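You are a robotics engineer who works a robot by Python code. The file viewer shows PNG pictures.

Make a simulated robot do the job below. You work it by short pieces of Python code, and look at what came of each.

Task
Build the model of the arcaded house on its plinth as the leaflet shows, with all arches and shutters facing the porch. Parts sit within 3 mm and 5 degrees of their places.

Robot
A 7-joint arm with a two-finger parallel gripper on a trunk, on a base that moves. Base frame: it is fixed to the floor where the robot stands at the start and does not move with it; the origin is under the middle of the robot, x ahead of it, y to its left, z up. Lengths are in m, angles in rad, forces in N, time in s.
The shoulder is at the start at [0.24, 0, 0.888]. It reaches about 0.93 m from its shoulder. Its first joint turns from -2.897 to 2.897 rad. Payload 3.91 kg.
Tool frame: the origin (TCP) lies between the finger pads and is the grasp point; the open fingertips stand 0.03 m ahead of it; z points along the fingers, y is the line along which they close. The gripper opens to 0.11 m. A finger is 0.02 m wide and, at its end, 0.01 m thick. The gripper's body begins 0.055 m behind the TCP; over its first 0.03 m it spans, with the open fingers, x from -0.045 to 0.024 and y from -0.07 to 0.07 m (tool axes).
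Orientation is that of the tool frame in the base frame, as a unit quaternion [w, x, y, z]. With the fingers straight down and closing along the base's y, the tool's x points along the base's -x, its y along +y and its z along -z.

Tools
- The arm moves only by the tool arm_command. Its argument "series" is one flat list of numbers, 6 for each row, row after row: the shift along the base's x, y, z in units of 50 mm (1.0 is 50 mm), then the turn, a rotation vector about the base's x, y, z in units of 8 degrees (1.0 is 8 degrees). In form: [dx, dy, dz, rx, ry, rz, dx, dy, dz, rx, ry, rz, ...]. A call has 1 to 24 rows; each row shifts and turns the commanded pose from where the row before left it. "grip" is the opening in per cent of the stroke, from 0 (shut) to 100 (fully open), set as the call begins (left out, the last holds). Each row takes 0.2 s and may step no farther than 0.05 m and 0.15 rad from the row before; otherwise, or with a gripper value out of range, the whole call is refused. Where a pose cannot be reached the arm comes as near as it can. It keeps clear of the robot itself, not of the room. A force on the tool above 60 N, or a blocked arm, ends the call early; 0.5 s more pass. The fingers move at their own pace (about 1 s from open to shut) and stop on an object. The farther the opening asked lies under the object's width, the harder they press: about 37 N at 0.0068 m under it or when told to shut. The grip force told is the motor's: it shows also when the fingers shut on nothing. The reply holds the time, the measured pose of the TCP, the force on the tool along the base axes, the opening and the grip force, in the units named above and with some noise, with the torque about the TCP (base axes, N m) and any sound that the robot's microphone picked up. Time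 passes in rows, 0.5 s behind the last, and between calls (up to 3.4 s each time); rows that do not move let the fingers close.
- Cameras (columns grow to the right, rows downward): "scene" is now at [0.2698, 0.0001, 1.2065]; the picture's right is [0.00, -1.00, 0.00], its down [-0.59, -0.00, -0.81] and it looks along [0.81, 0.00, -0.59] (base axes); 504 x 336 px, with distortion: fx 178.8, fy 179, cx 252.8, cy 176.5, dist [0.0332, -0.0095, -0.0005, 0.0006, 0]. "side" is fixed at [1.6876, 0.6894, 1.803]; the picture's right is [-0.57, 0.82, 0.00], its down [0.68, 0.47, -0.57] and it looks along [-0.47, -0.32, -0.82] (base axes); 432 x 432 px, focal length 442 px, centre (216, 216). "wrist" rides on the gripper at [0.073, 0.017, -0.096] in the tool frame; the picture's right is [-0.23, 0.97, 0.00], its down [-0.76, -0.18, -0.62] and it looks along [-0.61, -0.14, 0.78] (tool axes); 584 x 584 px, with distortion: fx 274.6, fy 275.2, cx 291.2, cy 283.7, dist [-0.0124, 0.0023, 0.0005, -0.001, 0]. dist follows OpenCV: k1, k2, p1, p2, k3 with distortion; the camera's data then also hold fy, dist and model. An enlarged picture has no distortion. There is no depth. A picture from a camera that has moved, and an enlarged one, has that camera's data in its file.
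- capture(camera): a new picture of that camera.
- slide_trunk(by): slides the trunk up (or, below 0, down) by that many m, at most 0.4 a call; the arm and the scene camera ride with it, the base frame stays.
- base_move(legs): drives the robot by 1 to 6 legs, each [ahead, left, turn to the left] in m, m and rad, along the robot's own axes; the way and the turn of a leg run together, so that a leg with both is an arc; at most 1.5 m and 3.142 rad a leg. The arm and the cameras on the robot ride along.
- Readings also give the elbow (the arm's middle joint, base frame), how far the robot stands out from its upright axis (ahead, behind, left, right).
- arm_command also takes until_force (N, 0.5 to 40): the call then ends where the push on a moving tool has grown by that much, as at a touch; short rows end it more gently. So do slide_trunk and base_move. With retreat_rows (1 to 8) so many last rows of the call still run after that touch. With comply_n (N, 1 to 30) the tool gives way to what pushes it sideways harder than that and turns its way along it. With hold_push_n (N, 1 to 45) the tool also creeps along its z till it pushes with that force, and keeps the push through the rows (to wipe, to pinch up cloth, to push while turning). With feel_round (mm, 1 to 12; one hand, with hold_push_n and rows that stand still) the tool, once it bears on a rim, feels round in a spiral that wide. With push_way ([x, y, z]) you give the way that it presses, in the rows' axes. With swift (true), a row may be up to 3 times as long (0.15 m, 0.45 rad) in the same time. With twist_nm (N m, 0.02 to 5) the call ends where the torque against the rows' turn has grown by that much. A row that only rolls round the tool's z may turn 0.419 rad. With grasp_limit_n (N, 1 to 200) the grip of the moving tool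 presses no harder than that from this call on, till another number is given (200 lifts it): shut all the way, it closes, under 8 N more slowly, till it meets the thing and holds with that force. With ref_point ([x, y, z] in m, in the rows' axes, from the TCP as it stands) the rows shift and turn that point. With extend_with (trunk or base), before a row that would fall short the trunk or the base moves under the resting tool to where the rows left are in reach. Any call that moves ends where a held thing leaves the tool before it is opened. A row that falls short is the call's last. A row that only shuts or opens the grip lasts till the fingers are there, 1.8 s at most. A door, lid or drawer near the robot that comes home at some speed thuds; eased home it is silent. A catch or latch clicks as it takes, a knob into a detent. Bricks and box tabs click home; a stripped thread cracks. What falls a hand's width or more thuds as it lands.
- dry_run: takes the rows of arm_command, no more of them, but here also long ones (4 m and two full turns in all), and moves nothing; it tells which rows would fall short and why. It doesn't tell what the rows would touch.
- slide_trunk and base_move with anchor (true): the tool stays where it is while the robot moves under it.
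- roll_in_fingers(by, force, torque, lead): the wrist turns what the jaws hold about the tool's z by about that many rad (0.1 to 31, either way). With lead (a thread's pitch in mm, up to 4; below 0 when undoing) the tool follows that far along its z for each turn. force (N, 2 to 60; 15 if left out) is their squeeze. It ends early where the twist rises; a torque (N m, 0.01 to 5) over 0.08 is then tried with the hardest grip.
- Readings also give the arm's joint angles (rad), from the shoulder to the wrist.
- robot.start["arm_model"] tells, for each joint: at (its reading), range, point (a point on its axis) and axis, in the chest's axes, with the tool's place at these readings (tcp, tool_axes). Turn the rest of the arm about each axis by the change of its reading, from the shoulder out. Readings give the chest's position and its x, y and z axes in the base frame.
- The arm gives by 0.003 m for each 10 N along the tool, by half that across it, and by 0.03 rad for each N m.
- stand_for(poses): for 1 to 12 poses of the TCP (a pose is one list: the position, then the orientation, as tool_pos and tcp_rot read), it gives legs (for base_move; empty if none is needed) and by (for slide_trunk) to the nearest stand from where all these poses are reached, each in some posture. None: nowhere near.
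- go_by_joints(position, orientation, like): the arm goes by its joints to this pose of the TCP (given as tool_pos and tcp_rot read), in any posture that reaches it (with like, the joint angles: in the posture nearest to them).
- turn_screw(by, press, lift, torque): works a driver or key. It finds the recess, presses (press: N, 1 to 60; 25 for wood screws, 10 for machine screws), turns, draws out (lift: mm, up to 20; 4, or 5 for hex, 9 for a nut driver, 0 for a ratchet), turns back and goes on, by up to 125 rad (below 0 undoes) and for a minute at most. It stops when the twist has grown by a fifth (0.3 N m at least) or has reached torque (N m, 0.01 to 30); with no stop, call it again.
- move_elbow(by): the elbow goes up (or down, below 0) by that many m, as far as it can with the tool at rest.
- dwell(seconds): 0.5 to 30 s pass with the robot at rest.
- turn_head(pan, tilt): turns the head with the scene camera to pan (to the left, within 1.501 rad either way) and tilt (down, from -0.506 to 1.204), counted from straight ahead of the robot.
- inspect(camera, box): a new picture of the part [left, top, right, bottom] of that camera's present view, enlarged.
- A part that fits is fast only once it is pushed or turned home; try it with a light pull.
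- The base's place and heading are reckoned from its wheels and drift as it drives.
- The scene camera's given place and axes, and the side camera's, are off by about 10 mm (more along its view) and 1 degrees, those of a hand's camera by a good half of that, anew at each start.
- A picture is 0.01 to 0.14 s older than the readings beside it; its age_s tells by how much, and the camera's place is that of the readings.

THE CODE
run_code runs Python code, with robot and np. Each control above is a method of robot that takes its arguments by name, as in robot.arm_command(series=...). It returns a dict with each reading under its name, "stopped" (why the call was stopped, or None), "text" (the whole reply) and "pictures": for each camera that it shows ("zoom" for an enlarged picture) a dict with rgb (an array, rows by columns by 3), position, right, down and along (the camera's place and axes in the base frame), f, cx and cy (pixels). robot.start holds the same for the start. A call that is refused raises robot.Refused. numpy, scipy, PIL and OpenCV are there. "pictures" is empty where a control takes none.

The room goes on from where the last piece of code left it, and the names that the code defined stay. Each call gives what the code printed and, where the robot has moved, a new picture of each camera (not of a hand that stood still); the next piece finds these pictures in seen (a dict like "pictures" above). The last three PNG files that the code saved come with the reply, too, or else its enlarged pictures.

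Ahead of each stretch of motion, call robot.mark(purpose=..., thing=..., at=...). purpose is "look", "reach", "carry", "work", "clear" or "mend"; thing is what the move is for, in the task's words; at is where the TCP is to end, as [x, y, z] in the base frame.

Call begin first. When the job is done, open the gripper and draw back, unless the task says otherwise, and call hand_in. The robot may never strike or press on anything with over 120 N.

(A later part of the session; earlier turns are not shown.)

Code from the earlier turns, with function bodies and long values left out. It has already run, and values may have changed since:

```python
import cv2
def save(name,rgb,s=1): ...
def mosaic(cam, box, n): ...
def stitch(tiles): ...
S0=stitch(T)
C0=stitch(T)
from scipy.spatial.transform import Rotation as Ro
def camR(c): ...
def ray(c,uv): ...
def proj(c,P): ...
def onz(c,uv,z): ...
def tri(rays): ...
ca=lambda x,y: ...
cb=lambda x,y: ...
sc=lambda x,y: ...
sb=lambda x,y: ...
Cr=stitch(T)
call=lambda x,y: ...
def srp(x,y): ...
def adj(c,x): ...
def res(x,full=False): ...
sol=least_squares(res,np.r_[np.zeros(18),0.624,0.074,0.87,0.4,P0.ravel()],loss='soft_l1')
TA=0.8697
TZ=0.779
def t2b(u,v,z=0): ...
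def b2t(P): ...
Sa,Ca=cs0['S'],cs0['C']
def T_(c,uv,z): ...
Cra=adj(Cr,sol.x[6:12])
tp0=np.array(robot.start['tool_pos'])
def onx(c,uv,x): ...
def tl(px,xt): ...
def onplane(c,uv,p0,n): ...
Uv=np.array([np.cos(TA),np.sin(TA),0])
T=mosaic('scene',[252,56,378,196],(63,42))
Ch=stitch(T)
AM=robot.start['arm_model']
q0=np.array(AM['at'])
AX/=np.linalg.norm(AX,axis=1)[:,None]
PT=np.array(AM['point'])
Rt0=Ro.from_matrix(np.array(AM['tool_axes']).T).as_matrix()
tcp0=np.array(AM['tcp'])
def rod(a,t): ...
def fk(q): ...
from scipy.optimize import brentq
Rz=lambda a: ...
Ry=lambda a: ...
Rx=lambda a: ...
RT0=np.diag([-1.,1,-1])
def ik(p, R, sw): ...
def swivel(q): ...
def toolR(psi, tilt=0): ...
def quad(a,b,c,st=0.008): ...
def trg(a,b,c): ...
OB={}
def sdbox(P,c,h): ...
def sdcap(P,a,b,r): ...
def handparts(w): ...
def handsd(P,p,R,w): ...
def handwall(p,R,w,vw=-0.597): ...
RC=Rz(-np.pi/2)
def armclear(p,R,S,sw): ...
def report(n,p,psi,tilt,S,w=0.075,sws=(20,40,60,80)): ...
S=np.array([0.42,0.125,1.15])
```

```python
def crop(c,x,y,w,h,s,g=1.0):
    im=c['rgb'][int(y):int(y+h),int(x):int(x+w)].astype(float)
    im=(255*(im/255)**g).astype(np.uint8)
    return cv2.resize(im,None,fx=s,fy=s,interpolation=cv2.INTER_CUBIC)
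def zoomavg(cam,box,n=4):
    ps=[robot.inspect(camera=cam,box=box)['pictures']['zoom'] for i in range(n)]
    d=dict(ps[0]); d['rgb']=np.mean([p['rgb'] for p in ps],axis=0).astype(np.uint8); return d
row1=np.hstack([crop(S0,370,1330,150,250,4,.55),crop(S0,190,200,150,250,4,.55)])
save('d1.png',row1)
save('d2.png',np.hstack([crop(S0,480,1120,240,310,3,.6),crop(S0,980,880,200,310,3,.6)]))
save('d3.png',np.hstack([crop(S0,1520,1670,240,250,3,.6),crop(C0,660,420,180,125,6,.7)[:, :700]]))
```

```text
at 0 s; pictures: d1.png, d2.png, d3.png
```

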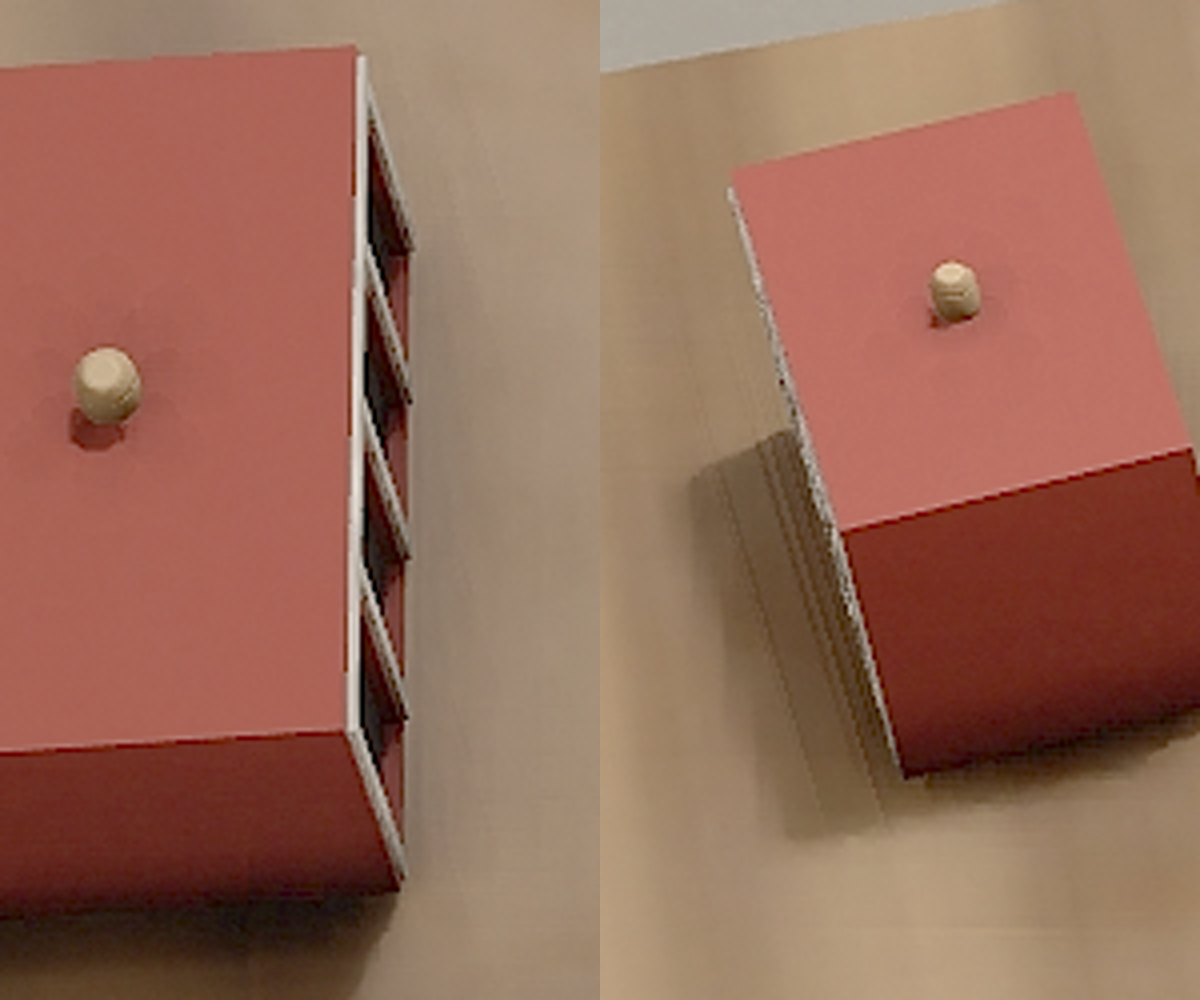

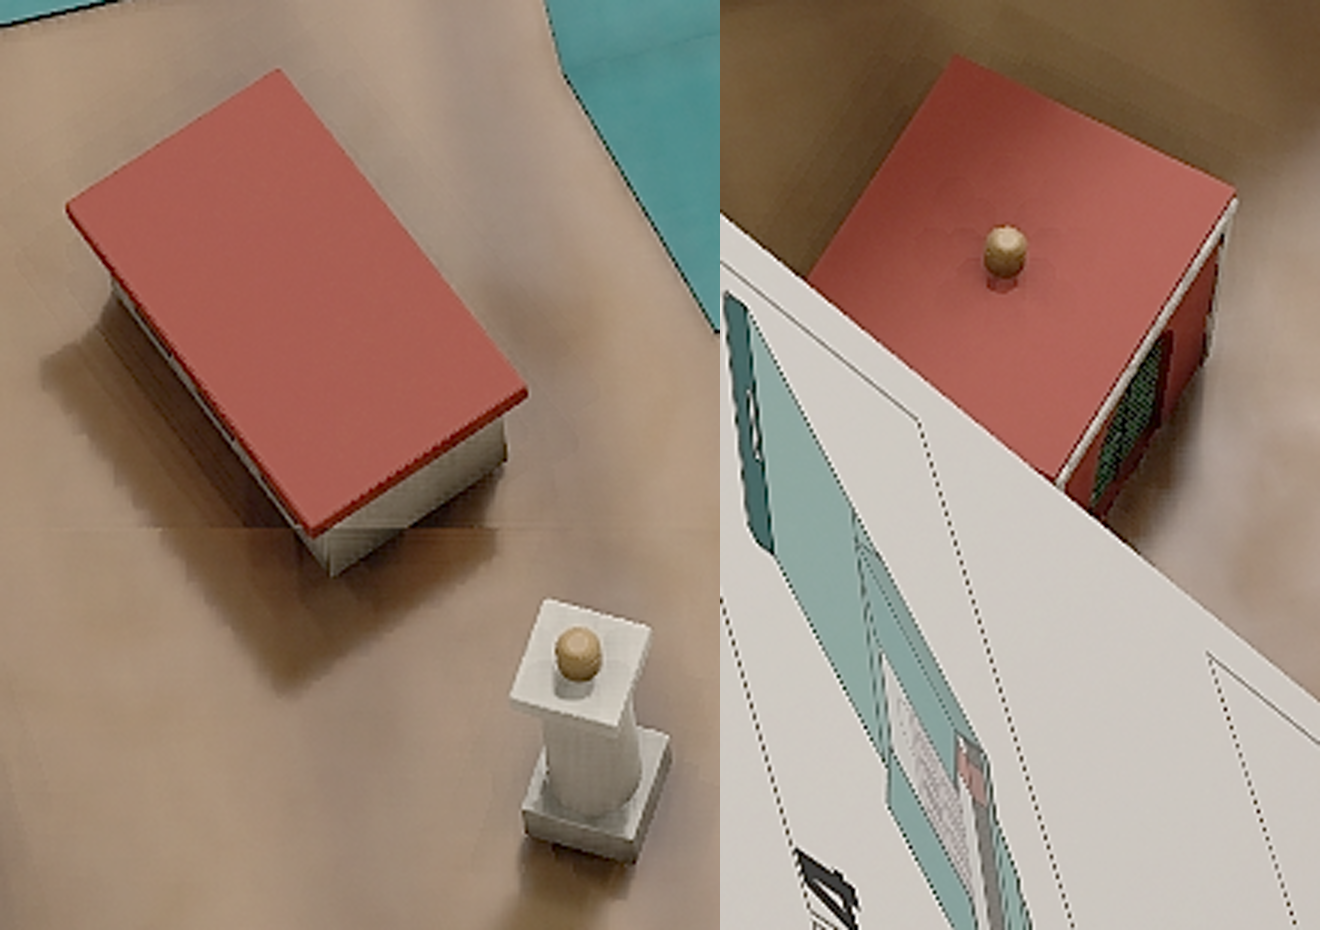

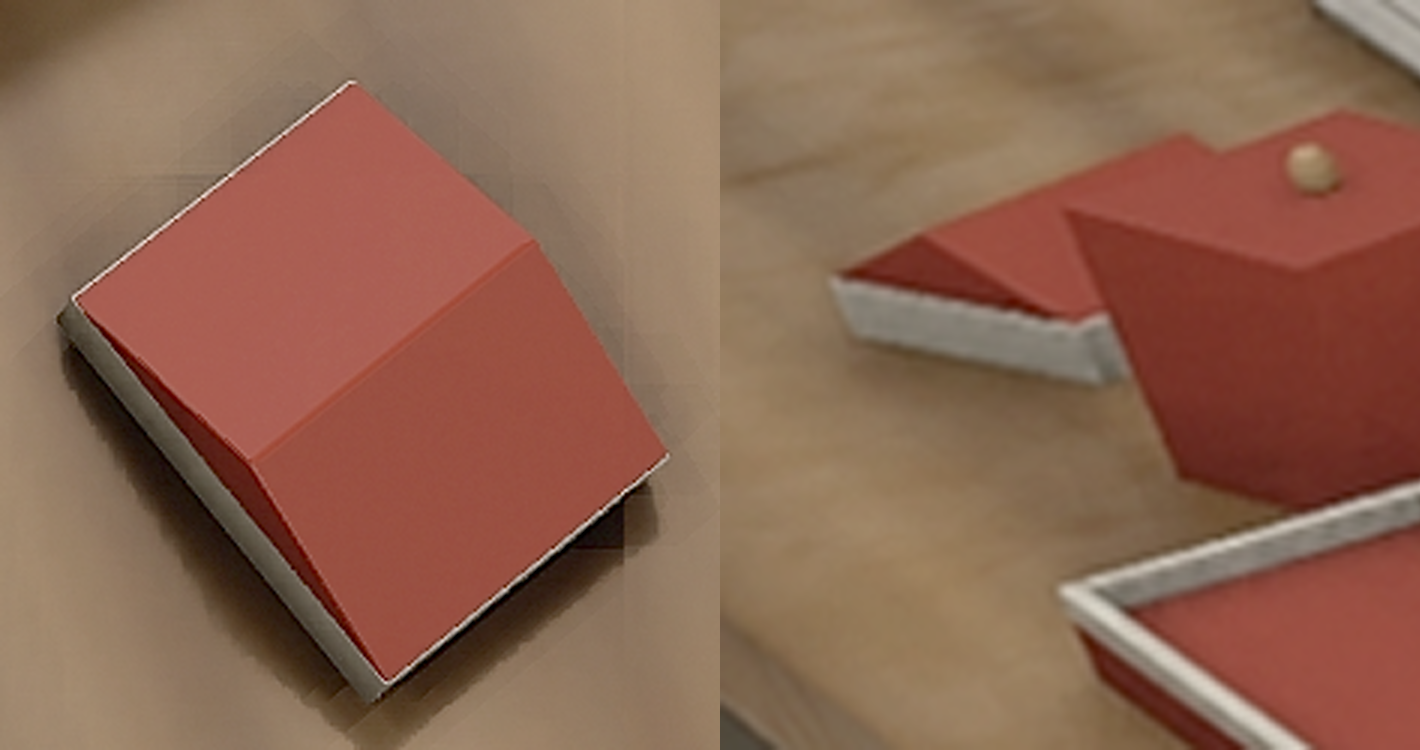

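```python
for us in (0.15,0.25,0.35):
    S=np.array([us,0.12,1.16]);print('us',us)
    for a in [('A',(.064,-.151,.822),172,15),('A',(.064,-.151,.822),172,12),('plA',(.106,-.332,.838),85,15),('plA',(.106,-.332,.838),85,12)]: report(*a,S,w=0.09,sws=(35,50,70,90))
for us in (0.45,0.5,0.55,0.6):
    S=np.array([us,0.12,1.16]);print('us',us)
    for a in [('E',(.617,-.184,.822),135,0),('E',(.617,-.184,.822),-45,0),('E',(.617,-.184,.822),-45,8),('E',(.617,-.184,.822),-45,-8),('D',(.75,-.5,.822),170,0),('D',(.75,-.5,.822),170,10),('pl2',(.17,-.337,.838),175,0),('pl1',(.106,-.332,.9),175,0),('B',(.109,-.457,.822),5,0),('slab',(.316,-.527,.811),180,0),('col1',(.054,-.531,.85),90,0),('plc',(.155,-.282,.86),-95,0)]: report(*a,S,w=0.07,sws=(-40,20,40,60))
```

```text
5 q7  2.23; sw40:   68 q2 1.71 q5 -0.68 q7  2.40; sw60:   41 q2 1.60 q5 -1.06 q7  2.51;
pl2      psi   175 t   0 hand   91 wall  197 d 0.549 | sw-40:   98 q2 1.98 q5  1.05 q7  0.41; sw20:   76 q2 2.11 q5 -0.61 q7  1.54; sw40:   57 q2 1.98 q5 -1.05 q7  1.80; sw60:   28 q2 1.78 q5 -1.36 q7  1.92;
pl1      psi   175 t   0 hand   98 wall  202 d 0.571 | sw-40:  113 q2 2.04 q5  0.92 q7  0.42; sw20:  101 q2 2.18 q5 -0.51 q7  1.35; sw40:   88 q2 2.04 q5 -0.92 q7  1.59; sw60:   67 q2 1.85 q5 -1.24 q7  1.72;
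B        psi     5 t   0 hand  215 wall   77 d 0.683 | sw-40:   69 q2 1.71 q5  0.81 q7 -2.51; sw20:   82 q2 1.78 q5 -0.42 q7 -2.02; sw40:   58 q2 1.71 q5 -0.81 q7 -1.88; sw60:   26 q2 1.60 q5 -1.17 q7 -1.79;
slab     psi   180 t   0 hand  288 wall   11 d 0.676 | sw-40:   69 q2 1.71 q5  0.83 q7  1.02; sw20:   88 q2 1.79 q5 -0.43 q7  1.56; sw40:   71 q2 1.71 q5 -0.83 q7  1.71; sw60:   40 q2 1.60 q5 -1.19 q7  1.80;
col1     psi    90 t   0 hand  252 wall   11 d 0.769 | -- -- -- --
plc      psi   -95 t   0 hand   49 wall  208 d 0.508 | sw-40:   54 q2 2.06 q5  1.09 q7 -1.32; sw20:   46 q2 2.21 q5 -0.66 q7 -0.04; sw40:   36 q2 2.06 q5 -1.09 q7  0.23; sw60:   19 q2 1.84 q5 -1.38 q7  0.34;
us 0.5
E        psi   135 t   0 hand    6 wall  339 d 0.352 | sw-40:   32 q2 2.09 q5  1.68 q7  1.33; sw20:   22 q2 2.27 q5 -1.57 q7 -2.13; sw40:    5 q2 2.09 q5 -1.68 q7 -2.16; sw60:  -16 q2 1.85 q5 -1.77 q7 -2.23;
E        psi   -45 t   0 hand   12 wall  310 d 0.352 | sw-40:   32 q2 2.09 q5  1.68 q7 -1.81; sw20:   22 q2 2.27 q5 -1.57 q7  1.02; sw40:    5 q2 2.09 q5 -1.68 q7  0.98; sw60:  -16 q2 1.85 q5 -1.77 q7  0.91;
E        psi   -45 t   8 hand   11 wall  297 d 0.377 | sw-40:   36 q2 2.08 q5  1.36 q7 -1.50; sw20:   36 q2 2.26 q5 -1.13 q7  0.63; sw40:   25 q2 2.08 q5 -1.42 q7  0.79; sw60:    2 q2 1.84 q5 -1.59 q7  0.81;
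E        psi   -45 t  -8 hand    6 wall  319 d 0.329 | sw-40:   11 q2 2.09 q5  1.98 q7 -2.12; sw20:    3 q2 2.28 q5 -2.24 q7  1.62; sw40:  -12 q2 2.09 q5 -2.00 q7  1.23; sw60:  -30 q2 1.85 q5 -1.98 q7  1.03;
D        psi   170 t   0 hand  130 wall   31 d 0.682 | sw-40:   37 q2 1.71 q5  0.81 q7  1.81; sw20:   69 q2 1.79 q5 -0.42 q7  2.31; sw40:   70 q2 1.71 q5 -0.81 q7  2.45; sw60:   43 q2 1.60 q5 -1.17 q7  2.54;
D        psi   170 t  10 hand  129 wall   33 d 0.664 | sw-40:   41 q2 1.75 q5  1.05 q7  1.59; sw20:   80 q2 1.84 q5 -0.26 q7  2.17; sw40:   81 q2 1.75 q5 -0.70 q7  2.37; sw60:   51 q2 1.63 q5 -1.09 q7  2.51;
pl2      psi   175 t   0 hand   91 wall  197 d 0.576 | sw-40:   96 q2 1.94 q5  0.99 q7  0.41; sw20:   71 q2 2.07 q5 -0.56 q7  1.41; sw40:   51 q2 1.94 q5 -0.99 q7  1.65; sw60:   24 q2 1.76 q5 -1.32 q7  1.77;
pl1      psi   175 t   0 hand   98 wall  202 d 0.602 | sw-40:  112 q2 2.00 q5  0.88 q7  0.43; sw20:   98 q2 2.12 q5 -0.47 q7  1.23; sw40:   84 q2 2.00 q5 -0.88 q7  1.45; sw60:   63 q2 1.82 q5 -1.21 q7  1.58;
B        psi     5 t   0 hand  215 wall   77 d 0.710 | sw-40:   36 q2 1.61 q5  0.76 q7 -2.46; sw20:   47 q2 1.66 q5 -0.38 q7 -2.14; sw40:   32 q2 1.61 q5 -0.76 q7 -2.05; sw60:   11 q2 1.53 q5 -1.12 q7 -1.99;
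slab     psi   180 t   0 hand  288 wall   11 d 0.688 | sw-40:   59 q2 1.68 q5  0.81 q7  0.99; sw20:   76 q2 1.75 q5 -0.42 q7  1.46; sw40:   60 q2 1.68 q5 -0.81 q7  1.59; sw60:   32 q2 1.58 q5 -1.16 q7  1.68;
col1     psi    90 t   0 hand  252 wall   11 d 0.796 | -- -- -- --
plc      psi   -95 t   0 hand   49 wall  208 d 0.538 | sw-40:   54 q2 2.02 q5  1.03 q7 -1.32; sw20:   44 q2 2.17 q5 -0.60 q7 -0.19; sw40:   33 q2 2.02 q5 -1.03 q7  0.08; sw60:   16 q2 1.82 q5 -1.34 q7  0.20;
us 0.55
E        psi   135 t   0 hand    6 wall  339 d 0.339 | sw-40:   32 q2 2.10 q5  1.73 q7  1.12; sw20:   21 q2 2.28 q5 -1.68 q7 -2.16; sw40:    4 q2 2.10 q5 -1.73 q7 -2.26; sw60:  -19 q2 1.85 q5 -1.80 q7 -2.34;
E        psi   -45 t   0 hand   12 wall  310 d 0.339 | sw-40:   32 q2 2.10 q5  1.73 q7 -2.02; sw20:   21 q2 2.28 q5 -1.68 q7  0.98; sw40:    4 q2 2.10 q5 -1.73 q7  0.88; sw60:  -19 q2 1.85 q5 -1.80 q7  0.80;
E        psi   -45 t   8 hand   11 wall  297 d 0.362 | sw-40:   36 q2 2.09 q5  1.41 q7 -1.70; sw20:   36 q2 2.26 q5 -1.25 q7  0.61; sw40:   24 q2 2.09 q5 -1.49 q7  0.72; sw60:   -2 q2 1.84 q5 -1.64 q7  0.72;
E        psi   -45 t  -8 hand    6 wall  319 d 0.318 | sw-40:   11 q2 2.10 q5  2.00 q7 -2.31; sw20:    3 q2 2.28 q5 -2.33 q7  1.55; sw40:  -12 q2 2.10 q5 -2.04 q7  1.10; sw60:  -27 q2 1.85 q5 -2.00 q7  0.89;
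D        psi   170 t   0 hand  130 wall   31 d 0.665 | sw-40:   46 q2 1.76 q5  0.84 q7  1.68; sw20:   76 q2 1.84 q5 -0.44 q7  2.27; sw40:   75 q2 1.76 q5 -0.84 q7  2.43; sw60:   52 q2 1.63 q5 -1.20 q7  2.53;
D        psi   170 t  10 hand  129 wall   33 d 0.650 | sw-40:   48 q2 1.79 q5  1.08 q7  1.46; sw20:   82 q2 1.88 q5 -0.26 q7  2.11; sw40:   86 q2 1.79 q5 -0.72 q7  2.34; sw60:   57 q2 1.65 q5 -1.10 q7  2.48;
pl2      psi   175 t   0 hand   91 wall  197 d 0.606 | sw-40:   94 q2 1.90 q5  0.94 q7  0.43; sw20:   66 q2 2.01 q5 -0.51 q7  1.28; sw40:   46 q2 1.90 q5 -0.94 q7  1.50; sw60:   19 q2 1.73 q5 -1.27 q7  1.62;
pl1      psi   175 t   0 hand   98 wall  202 d 0.636 | sw-40:  110 q2 1.93 q5  0.83 q7  0.45; sw20:   94 q2 2.04 q5 -0.44 q7  1.12; sw40:   80 q2 1.93 q5 -0.83 q7  1.31; sw60:   60 q2 1.78 q5 -1.17 q7  1.43;
B        psi     5 t   0 hand  215 wall   77 d 0.738 | -- -- -- --
slab     psi   180 t   0 hand  288 wall   11 d 0.703 | sw-40:   42 q2 1.63 q5  0.78 q7  0.98; sw20:   55 q2 1.68 q5 -0.40 q7  1.35; sw40:   42 q2 1.63 q5 -0.78 q7  1.46; sw60:   19 q2 1.54 q5 -1.14 q7  1.53;
col1     psi    90 t   0 hand  252 wall   11 d 0.825 | -- -- -- --
plc      psi   -95 t   0 hand   49 wall  208 d 0.572 | sw-40:   54 q2 1.98 q5  0.97 q7 -1.30; sw20:   42 q2 2.11 q5 -0.54 q7 -0.32; sw40:   30 q2 1.98 q5 -0.97 q7 -0.08; sw60:   14 q2 1.79 q5 -1.29 q7  0.05;
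us 0.6
E        psi   135 t   0 hand    6 wall  339 d 0.332 | sw-40:   32 q2 2.10 q5  1.76 q7  0.93; sw20:   21 q2 2.28 q5 -1.74 q7 -2.27; sw40:    4 q2 2.10 q5 -1.76 q7 -2.39; sw60:  -18 q2 1.85 q5 -1.82 q7 -2.49;
E        psi   -45 t   0 hand   12 wall  310 d 0.332 | sw-40:   32 q2 2.10 q5  1.76 q7 -2.21; sw20:   21 q2 2.28 q5 -1.74 q7  0.87; sw40:    4 q2 2.10 q5 -1.76 q7  0.75; sw60:  -18 q2 1.85 q5 -1.82 q7  0.65;
E        psi   -45 t   8 hand   11 wall  297 d 0.353 | sw-40:   36 q2 2.09 q5  1.46 q7 -1.89; sw20:   36 q2 2.27 q5 -1.35 q7  0.55; sw40:   22 q2 2.09 q5 -1.55 q7  0.62; sw60:   -6 q2 1.84 q5 -1.68 q7  0.61;
E        psi   -45 t  -8 hand    6 wall  319 d 0.314 | sw-40:   11 q2 2.10 q5  1.99 q7 -2.47; sw20:    3 q2 2.28 q5 -2.35 q7  1.39; sw40:  -10 q2 2.10 q5 -2.03 q7  0.92; sw60:  -21 q2 1.85 q5 -1.99 q7  0.71;
D        psi   170 t   0 hand  130 wall   31 d 0.652 | sw-40:   53 q2 1.79 q5  0.87 q7  1.57; sw20:   81 q2 1.88 q5 -0.46 q7  2.22; sw40:   76 q2 1.79 q5 -0.87 q7  2.40; sw60:   59 q2 1.65 q5 -1.22 q7  2.50;
D        psi   170 t  10 hand  129 wall   33 d 0.639 | sw-40:   54 q2 1.81 q5  1.10 q7  1.35; sw20:   83 q2 1.91 q5 -0.26 q7  2.04; sw40:   84 q2 1.81 q5 -0.73 q7  2.28; sw60:   61 q2 1.66 q5 -1.11 q7  2.43;
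pl2      psi   175 t   0 hand   91 wall  197 d 0.638 | sw-40:   88 q2 1.84 q5  0.88 q7  0.45; sw20:   60 q2 1.94 q5 -0.47 q7  1.16; sw40:   40 q2 1.84 q5 -0.88 q7  1.35; sw60:   15 q2 1.69 q5 -1.22 q7  1.46;
pl1      psi   175 t   0 hand   98 wall  202 d 0.672 | sw-40:  104 q2 1.85 q5  0.79 q7  0.50; sw20:   87 q2 1.94 q5 -0.41 q7  1.01; sw40:   74 q2 1.85 q5 -0.79 q7  1.16; sw60:   55 q2 1.73 q5 -1.13 q7  1.26;
B        psi     5 t   0 hand  215 wall   77 d 0.769 | -- -- -- --
slab     psi   180 t   0 hand  288 wall   11 d 0.721 | sw-40:    3 q2 1.51 q5  0.73 q7  1.04; sw20:    7 q2 1.54 q5 -0.37 q7  1.22; sw40:    1 q2 1.51 q5 -0.73 q7  1.28; sw60:   -7 q2 1.46 q5 -1.09 q7  1.32;
col1     psi    90 t   0 hand  252 wall   11 d 0.856 | -- -- -- --
plc      psi   -95 t   0 hand   49 wall  208 d 0.607 | sw-40:   53 q2 1.93 q5  0.91 q7 -1.27; sw20:   39 q2 2.04 q5 -0.49 q7 -0.45; sw40:   28 q2 1.93 q5 -0.91 q7 -0.23; sw60:   12 q2 1.76 q5 -1.25 q7 -0.11;
at 0 s; pictures: none, as the robot has not moved
```

```python
for us in (0.15,0.3,0.45):
    S=np.array([us,0.12,1.16]);print('us',us)
    for a in [('A',(.064,-.151,.822),172,15),('plA',(.106,-.332,.838),85,15),('plA',(.106,-.332,.838),85,12),('plA3',(.233,-.343,.838),85,15)]: report(*a,S,w=0.09,sws=(-40,35,60,90))
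import inspect as _i
print([m for m in dir(robot) if not m.startswith('_')])
```

```text
us 0.15
A        psi   172 t  15 hand   13 wall  384 d 0.329 | sw-40:   20 q2 2.08 q5  1.71 q7 -0.23; sw35:   52 q2 2.13 q5 -1.52 q7  2.53; sw60:   52 q2 1.84 q5 -1.67 q7  2.51; sw90:   52 q2 1.41 q5 -1.81 q7  2.41;
plA      psi    85 t  15 hand   45 wall  231 d 0.420 | sw-40:   42 q2 2.08 q5  1.82 q7  1.68; sw35:   42 q2 2.13 q5 -1.81 q7 -1.67; sw60:   38 q2 1.84 q5 -1.90 q7 -1.83; sw90:   33 q2 1.42 q5 -2.07 q7 -2.03;
plA      psi    85 t  12 hand   55 wall  227 d 0.429 | sw-40:   52 q2 2.08 q5  1.69 q7  1.80; sw35:   51 q2 2.13 q5 -1.65 q7 -1.81; sw60:   47 q2 1.84 q5 -1.81 q7 -1.90; sw90:   41 q2 1.43 q5 -2.01 q7 -2.06;
plA3     psi    85 t  15 hand   56 wall  220 d 0.437 | sw-40:   42 q2 2.07 q5  1.70 q7  2.09; sw35:   55 q2 2.12 q5 -1.73 q7 -1.45; sw60:   49 q2 1.83 q5 -1.88 q7 -1.57; sw90:   16 q2 1.42 q5 -2.08 q7 -1.76;
us 0.3
A        psi   172 t  15 hand   13 wall  384 d 0.415 | sw-40:   19 q2 2.05 q5  1.38 q7 -0.22; sw35:   52 q2 2.10 q5 -0.92 q7  1.61; sw60:   52 q2 1.82 q5 -1.34 q7  1.86; sw90:   52 q2 1.40 q5 -1.62 q7  1.91;
plA      psi    85 t  15 hand   45 wall  231 d 0.459 | sw-40:   47 q2 2.05 q5  1.69 q7  1.49; sw35:   30 q2 2.10 q5 -1.54 q7 -2.26; sw60:   18 q2 1.82 q5 -1.75 q7 -2.31; sw90:    4 q2 1.42 q5 -1.97 q7 -2.46;
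plA      psi    85 t  12 hand   55 wall  227 d 0.468 | sw-40:   57 q2 2.05 q5  1.57 q7  1.60; sw35:   39 q2 2.10 q5 -1.41 q7 -2.39; sw60:   25 q2 1.82 q5 -1.67 q7 -2.37; sw90:    9 q2 1.42 q5 -1.92 q7 -2.48;
plA3     psi    85 t  15 hand   56 wall  220 d 0.433 | sw-40:   53 q2 2.07 q5  1.78 q7  1.68; sw35:   47 q2 2.12 q5 -1.74 q7 -1.78; sw60:   27 q2 1.84 q5 -1.86 q7 -1.92; sw90:  -33 q2 1.42 q5 -2.05 q7 -2.11;
us 0.45
A        psi   172 t  15 hand   13 wall  384 d 0.530 | sw-40:   11 q2 1.96 q5  1.10 q7 -0.08; sw35:   52 q2 2.00 q5 -0.66 q7  1.13; sw60:   52 q2 1.76 q5 -1.12 q7  1.39; sw90:   52 q2 1.39 q5 -1.51 q7  1.50;
plA      psi    85 t  15 hand   45 wall  231 d 0.538 | sw-40:   47 q2 1.98 q5  1.45 q7  1.52; sw35:   17 q2 2.02 q5 -1.03 q7 -3.04; sw60:   -6 q2 1.78 q5 -1.47 q7 -2.87; sw90:  -34 q2 1.41 q5 -1.81 q7 -2.90;
plA      psi    85 t  12 hand   55 wall  227 d 0.546 | sw-40:   57 q2 1.97 q5  1.35 q7  1.62; sw35:   25 q2 2.01 q5 -0.99 q7 -3.07; sw60:    1 q2 1.77 q5 -1.43 q7 -2.89; sw90:  -31 q2 1.42 q5 -1.78 q7 -2.91;
plA3     psi    85 t  15 hand   56 wall  220 d 0.478 | sw-40:   57 q2 2.04 q5  1.63 q7  1.53; sw35:   34 q2 2.08 q5 -1.43 q7 -2.42; sw60:    8 q2 1.81 q5 -1.69 q7 -2.41; sw90:  -41 q2 1.42 q5 -1.94 q7 -2.53;
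['Refused', 'start']
at 0 s; pictures: none, as the robot has not moved
```

```python
def quadb(a,b,c): return quad(a,b,c)[0]
OB['foot1']=quadb((0.111,-0.027,0.782),(0.531,-0.027,0.782),(0.111,-0.217,0.782))
OB['foot2']=quadb((0.691,-0.14,0.782),(1.115,-0.14,0.782),(0.691,-0.332,0.782))
OBL=np.vstack([OB['leaf1'],OB['leaf2']])
def report(n,p,psi,tilt,S,w=0.075,sws=(20,40,60,80)):
    p=np.array(p);R=toolR(psi,tilt)
    s=f'{n:6s} {np.round(p,3)} psi {psi:4.0f} t {tilt:3.0f} hand {handsd(OBL,p,R,w).min()*1e3:3.0f} wall {handwall(p,R,w)*1e3:3.0f} d {np.linalg.norm(p-.205*R[:,2]-S):.3f}|'
    for sw in sws:
        q,c=armclear(p,R,S,sw)
        s+= ' --' if q is None else f' sw{sw}:{c*1e3:4.0f} q6 {q[5]:.2f} q7 {q[6]:5.2f};'
    print(s)
S=np.array([0.12,0.125,1.16])
pA=np.array([.064,-.151,.822])
for psi,t,d in [(-8,-15,None),(-8,-20,None),(-8,-25,None),(-98,25,None),(-98,30,None)]:
    R=toolR(psi,t)
    for k in (0,0.04,0.08,0.12): report('A',pA-k*R[:,2],psi,t,S,w=0.09 if psi==-8 else 0.065,sws=(60,90))
for t in (-15,-20): report('plA',(.106,-.332,.838),-95,t,S,w=0.09,sws=(60,90))
report('plA',(.106,-.332,.838),175,25,S,w=0.09,sws=(60,90))
```

```text
A      [ 0.064 -0.151  0.822] psi   -8 t -15 hand  13 wall 384 d 0.322| sw60:  52 q6 0.72 q7 -0.49; sw90:  52 q6 1.20 q7 -0.61;
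A      [ 0.054 -0.15   0.861] psi   -8 t -15 hand  -2 wall 385 d 0.309| sw60:  67 q6 0.76 q7 -0.59; sw90:  68 q6 1.25 q7 -0.64;
A      [ 0.043 -0.148  0.899] psi   -8 t -15 hand  -6 wall 387 d 0.302| sw60:  87 q6 0.80 q7 -0.70; sw90:  87 q6 1.29 q7 -0.67;
A      [ 0.033 -0.147  0.938] psi   -8 t -15 hand   3 wall 388 d 0.300| sw60: 114 q6 0.86 q7 -0.81; sw90: 114 q6 1.34 q7 -0.70;
A      [ 0.064 -0.151  0.822] psi   -8 t -20 hand  11 wall 384 d 0.328| sw60:  69 q6 0.65 q7 -0.62; sw90:  69 q6 1.13 q7 -0.71;
A      [ 0.05  -0.149  0.86 ] psi   -8 t -20 hand   2 wall 385 d 0.317| sw60:  86 q6 0.70 q7 -0.74; sw90:  86 q6 1.19 q7 -0.74;
A      [ 0.037 -0.147  0.897] psi   -8 t -20 hand   6 wall 387 d 0.312| sw60: 107 q6 0.75 q7 -0.86; sw90: 107 q6 1.24 q7 -0.78;
A      [ 0.023 -0.145  0.935] psi   -8 t -20 hand  22 wall 389 d 0.311| sw60: 133 q6 0.82 q7 -0.97; sw90: 133 q6 1.29 q7 -0.81;
A      [ 0.064 -0.151  0.822] psi   -8 t -25 hand  12 wall 383 d 0.336| sw60:  85 q6 0.59 q7 -0.78; sw90:  85 q6 1.08 q7 -0.80;
A      [ 0.047 -0.149  0.858] psi   -8 t -25 hand  12 wall 386 d 0.327| sw60: 105 q6 0.65 q7 -0.91; sw90: 105 q6 1.14 q7 -0.85;
A      [ 0.031 -0.146  0.895] psi   -8 t -25 hand  23 wall 388 d 0.323| sw60: 127 q6 0.72 q7 -1.03; sw90: 127 q6 1.19 q7 -0.89;
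A      [ 0.014 -0.144  0.931] psi   -8 t -25 hand  42 wall 391 d 0.324| sw60: 153 q6 0.79 q7 -1.14; sw90: 153 q6 1.25 q7 -0.93;
A      [ 0.064 -0.151  0.822] psi  -98 t  25 hand  36 wall 292 d 0.398| sw60:  41 q6 1.15 q7  0.97; sw90:  41 q6 1.61 q7  1.04;
A      [ 0.062 -0.168  0.858] psi  -98 t  25 hand  37 wall 276 d 0.402| sw60:  46 q6 1.21 q7  0.93; sw90:  46 q6 1.65 q7  1.04;
A      [ 0.059 -0.184  0.895] psi  -98 t  25 hand  34 wall 259 d 0.410| sw60:  66 q6 1.27 q7  0.89; sw90:  66 q6 1.70 q7  1.04;
A      [ 0.057 -0.201  0.931] psi  -98 t  25 hand  30 wall 242 d 0.421| sw60:  95 q6 1.34 q7  0.85; sw90:  94 q6 1.75 q7  1.03;
A      [ 0.064 -0.151  0.822] psi  -98 t  30 hand  47 wall 286 d 0.416| sw60:  55 q6 1.21 q7  0.91; sw90:  56 q6 1.65 q7  1.02;
A      [ 0.061 -0.171  0.857] psi  -98 t  30 hand  47 wall 266 d 0.423| sw60:  63 q6 1.27 q7  0.87; sw90:  63 q6 1.70 q7  1.02;
A      [ 0.058 -0.191  0.891] psi  -98 t  30 hand  48 wall 246 d 0.434| sw60:  83 q6 1.34 q7  0.84; sw90:  82 q6 1.75 q7  1.01;
A      [ 0.056 -0.21   0.926] psi  -98 t  30 hand  48 wall 227 d 0.448| sw60: 110 q6 1.40 q7  0.80; sw90: 107 q6 1.80 q7  1.00;
plA    [ 0.106 -0.332  0.838] psi  -95 t -15 hand  45 wall 184 d 0.423| sw60:  41 q6 0.90 q7  1.38; sw90:  36 q6 1.32 q7  1.18;
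plA    [ 0.106 -0.332  0.838] psi  -95 t -20 hand  29 wall 194 d 0.408| sw60:  25 q6 0.90 q7  1.50; sw90:  23 q6 1.29 q7  1.23;
plA    [ 0.106 -0.332  0.838] psi  175 t  25 hand 101 wall 203 d 0.480| sw60: 117 q6 0.69 q7  2.14; sw90: 116 q6 1.09 q7  2.30;
at 0 s; pictures: none, as the robot has not moved
```

```python
def show(r):
    print('stopped',r['stopped']); print(r['text'])
goal=t2b(0.12,0.365); th=TA-np.pi/2
V=np.array([[np.sin(th),-(1-np.cos(th))],[1-np.cos(th),np.sin(th)]])/th
al=np.linalg.solve(V,goal[:2]); print(goal,al,th)
robot.mark(purpose='reach',thing='first arcade block',at=t2b(0.064,-0.151,0.822).tolist())
r=robot.slide_trunk(by=0.27); show(r)
r=robot.base_move(legs=[[float(al[0]),float(al[1]),float(th)]]); show(r)
last=r
```

```text
[0.402  0.3931 0.    ] [0.2476 0.5178] -0.7010963267948965
stopped None
time: 3.7
tool_pos: [0.5486, -0.0877, 1.2968]
tcp_rot: [0.0, 0.0, 1.0, 0.0]
force: [-0.9, -0.2, 0.2]
wrist_torque: [0.01, -0.04, 0.03]
gripper_width: 0.11
finger_force: 0.1
joint angles: [1.391, 1.997, -0.845, 1.918, -0.853, 2.014, -2.283]
elbow: [0.3195, -0.3072, 1.3255]
trunk travel left (down, up): [-0.673, 0.009]
robot x, y, heading: [-0.001, 0.0019, -0.001]
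stands out: [0.601, 0.34, 0.34, 0.382]
chest position: [0.1402, -0.0015, 1.154]
chest axes: [[1.0, 0.0, -0.0002], [0.0, 1.0, 0.0], [0.0002, 0.0, 1.0]]
head pan, tilt: [0.002, 0.628]
stopped None
time: 8.6
tool_pos: [0.7655, -0.0244, 1.2964]
tcp_rot: [0.001, 0.339, 0.941, 0.0]
force: [-0.8, 0.2, 1.2]
wrist_torque: [0.0, -0.01, 0.01]
gripper_width: 0.11
finger_force: 0.1
joint angles: [1.391, 1.998, -0.843, 1.916, -0.852, 2.014, -2.283]
elbow: [0.4507, -0.0514, 1.324]
trunk travel left (down, up): [-0.671, 0.012]
robot x, y, heading: [0.399, 0.3933, -0.692]
stands out: [0.6, 0.34, 0.34, 0.382]
chest position: [0.5075, 0.3025, 1.1558]
chest axes: [[0.7691, -0.6391, -0.0001], [0.6391, 0.7691, 0.0], [0.0001, 0.0, 1.0]]
head pan, tilt: [0.002, 0.628]
at 9 s; pictures: scene, wrist, side
```

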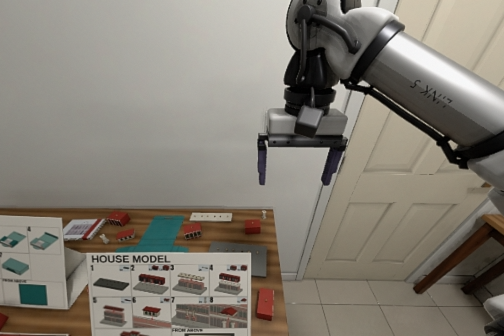

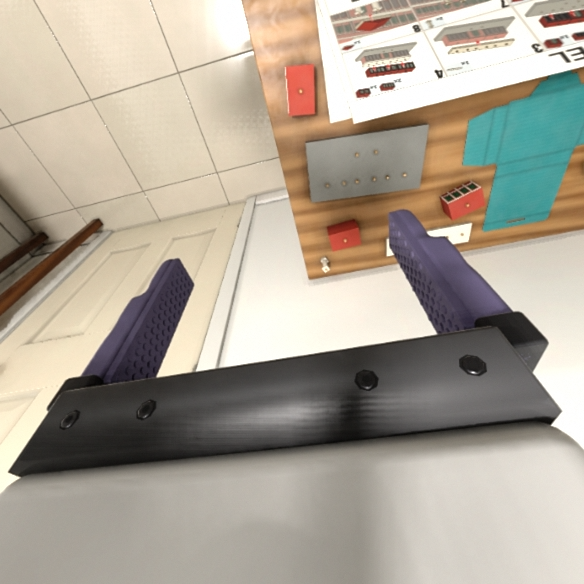

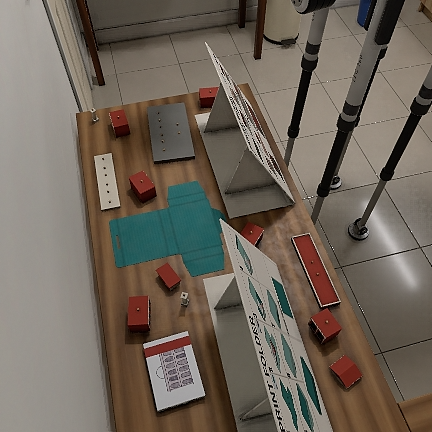

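```python
def shot(cam,box,n,ov=4):
    l,t,r_,b=box; tiles=[]
    Wd,Hd={'wrist':(584,584),'scene':(504,336),'side':(432,432)}[cam]
    nx=max(1,int(np.ceil((r_-l-ov)/(n[0]-ov)))); ny=max(1,int(np.ceil((b-t-ov)/(n[1]-ov))))
    for j in range(ny):
        for i in range(nx):
            x=min(l+i*(n[0]-ov),Wd-n[0]); y=min(t+j*(n[1]-ov),Hd-n[1])
            tiles.append(robot.inspect(camera=cam,box=[x,y,x+n[0],y+n[1]])['pictures']['zoom'])
    d=stitch(tiles)
    d['position']=np.mean([t['position'] for t in tiles],axis=0)
    d['spread']=np.ptp([t['position'] for t in tiles],axis=0)
    return d
W1=shot('wrist',[270,30,510,290],(98,98)); print(W1['rgb'].shape,W1['f'],W1['cx'],W1['cy'],W1['position'],W1['spread'],seen['wrist']['position'])
save('w1.png',W1['rgb'])
C1=shot('scene',[50,195,290,336],(84,56)); save('c1.png',C1['rgb']); print(C1['rgb'].shape,C1['f'],C1['cx'],C1['cy'],C1['position'])
```

```text
(1733, 1735, 3) 1633.1 128.68762790117293 1535.7635989359005 [0.7218 0.0356 1.3923] [0. 0. 0.] [0.7218 0.0356 1.3923]
(840, 1460, 3) 1084.4 1209.713381134184 -110.06574168917031 [0.6074 0.2208 1.4742]
at 9 s; pictures: w1.png, c1.png
```

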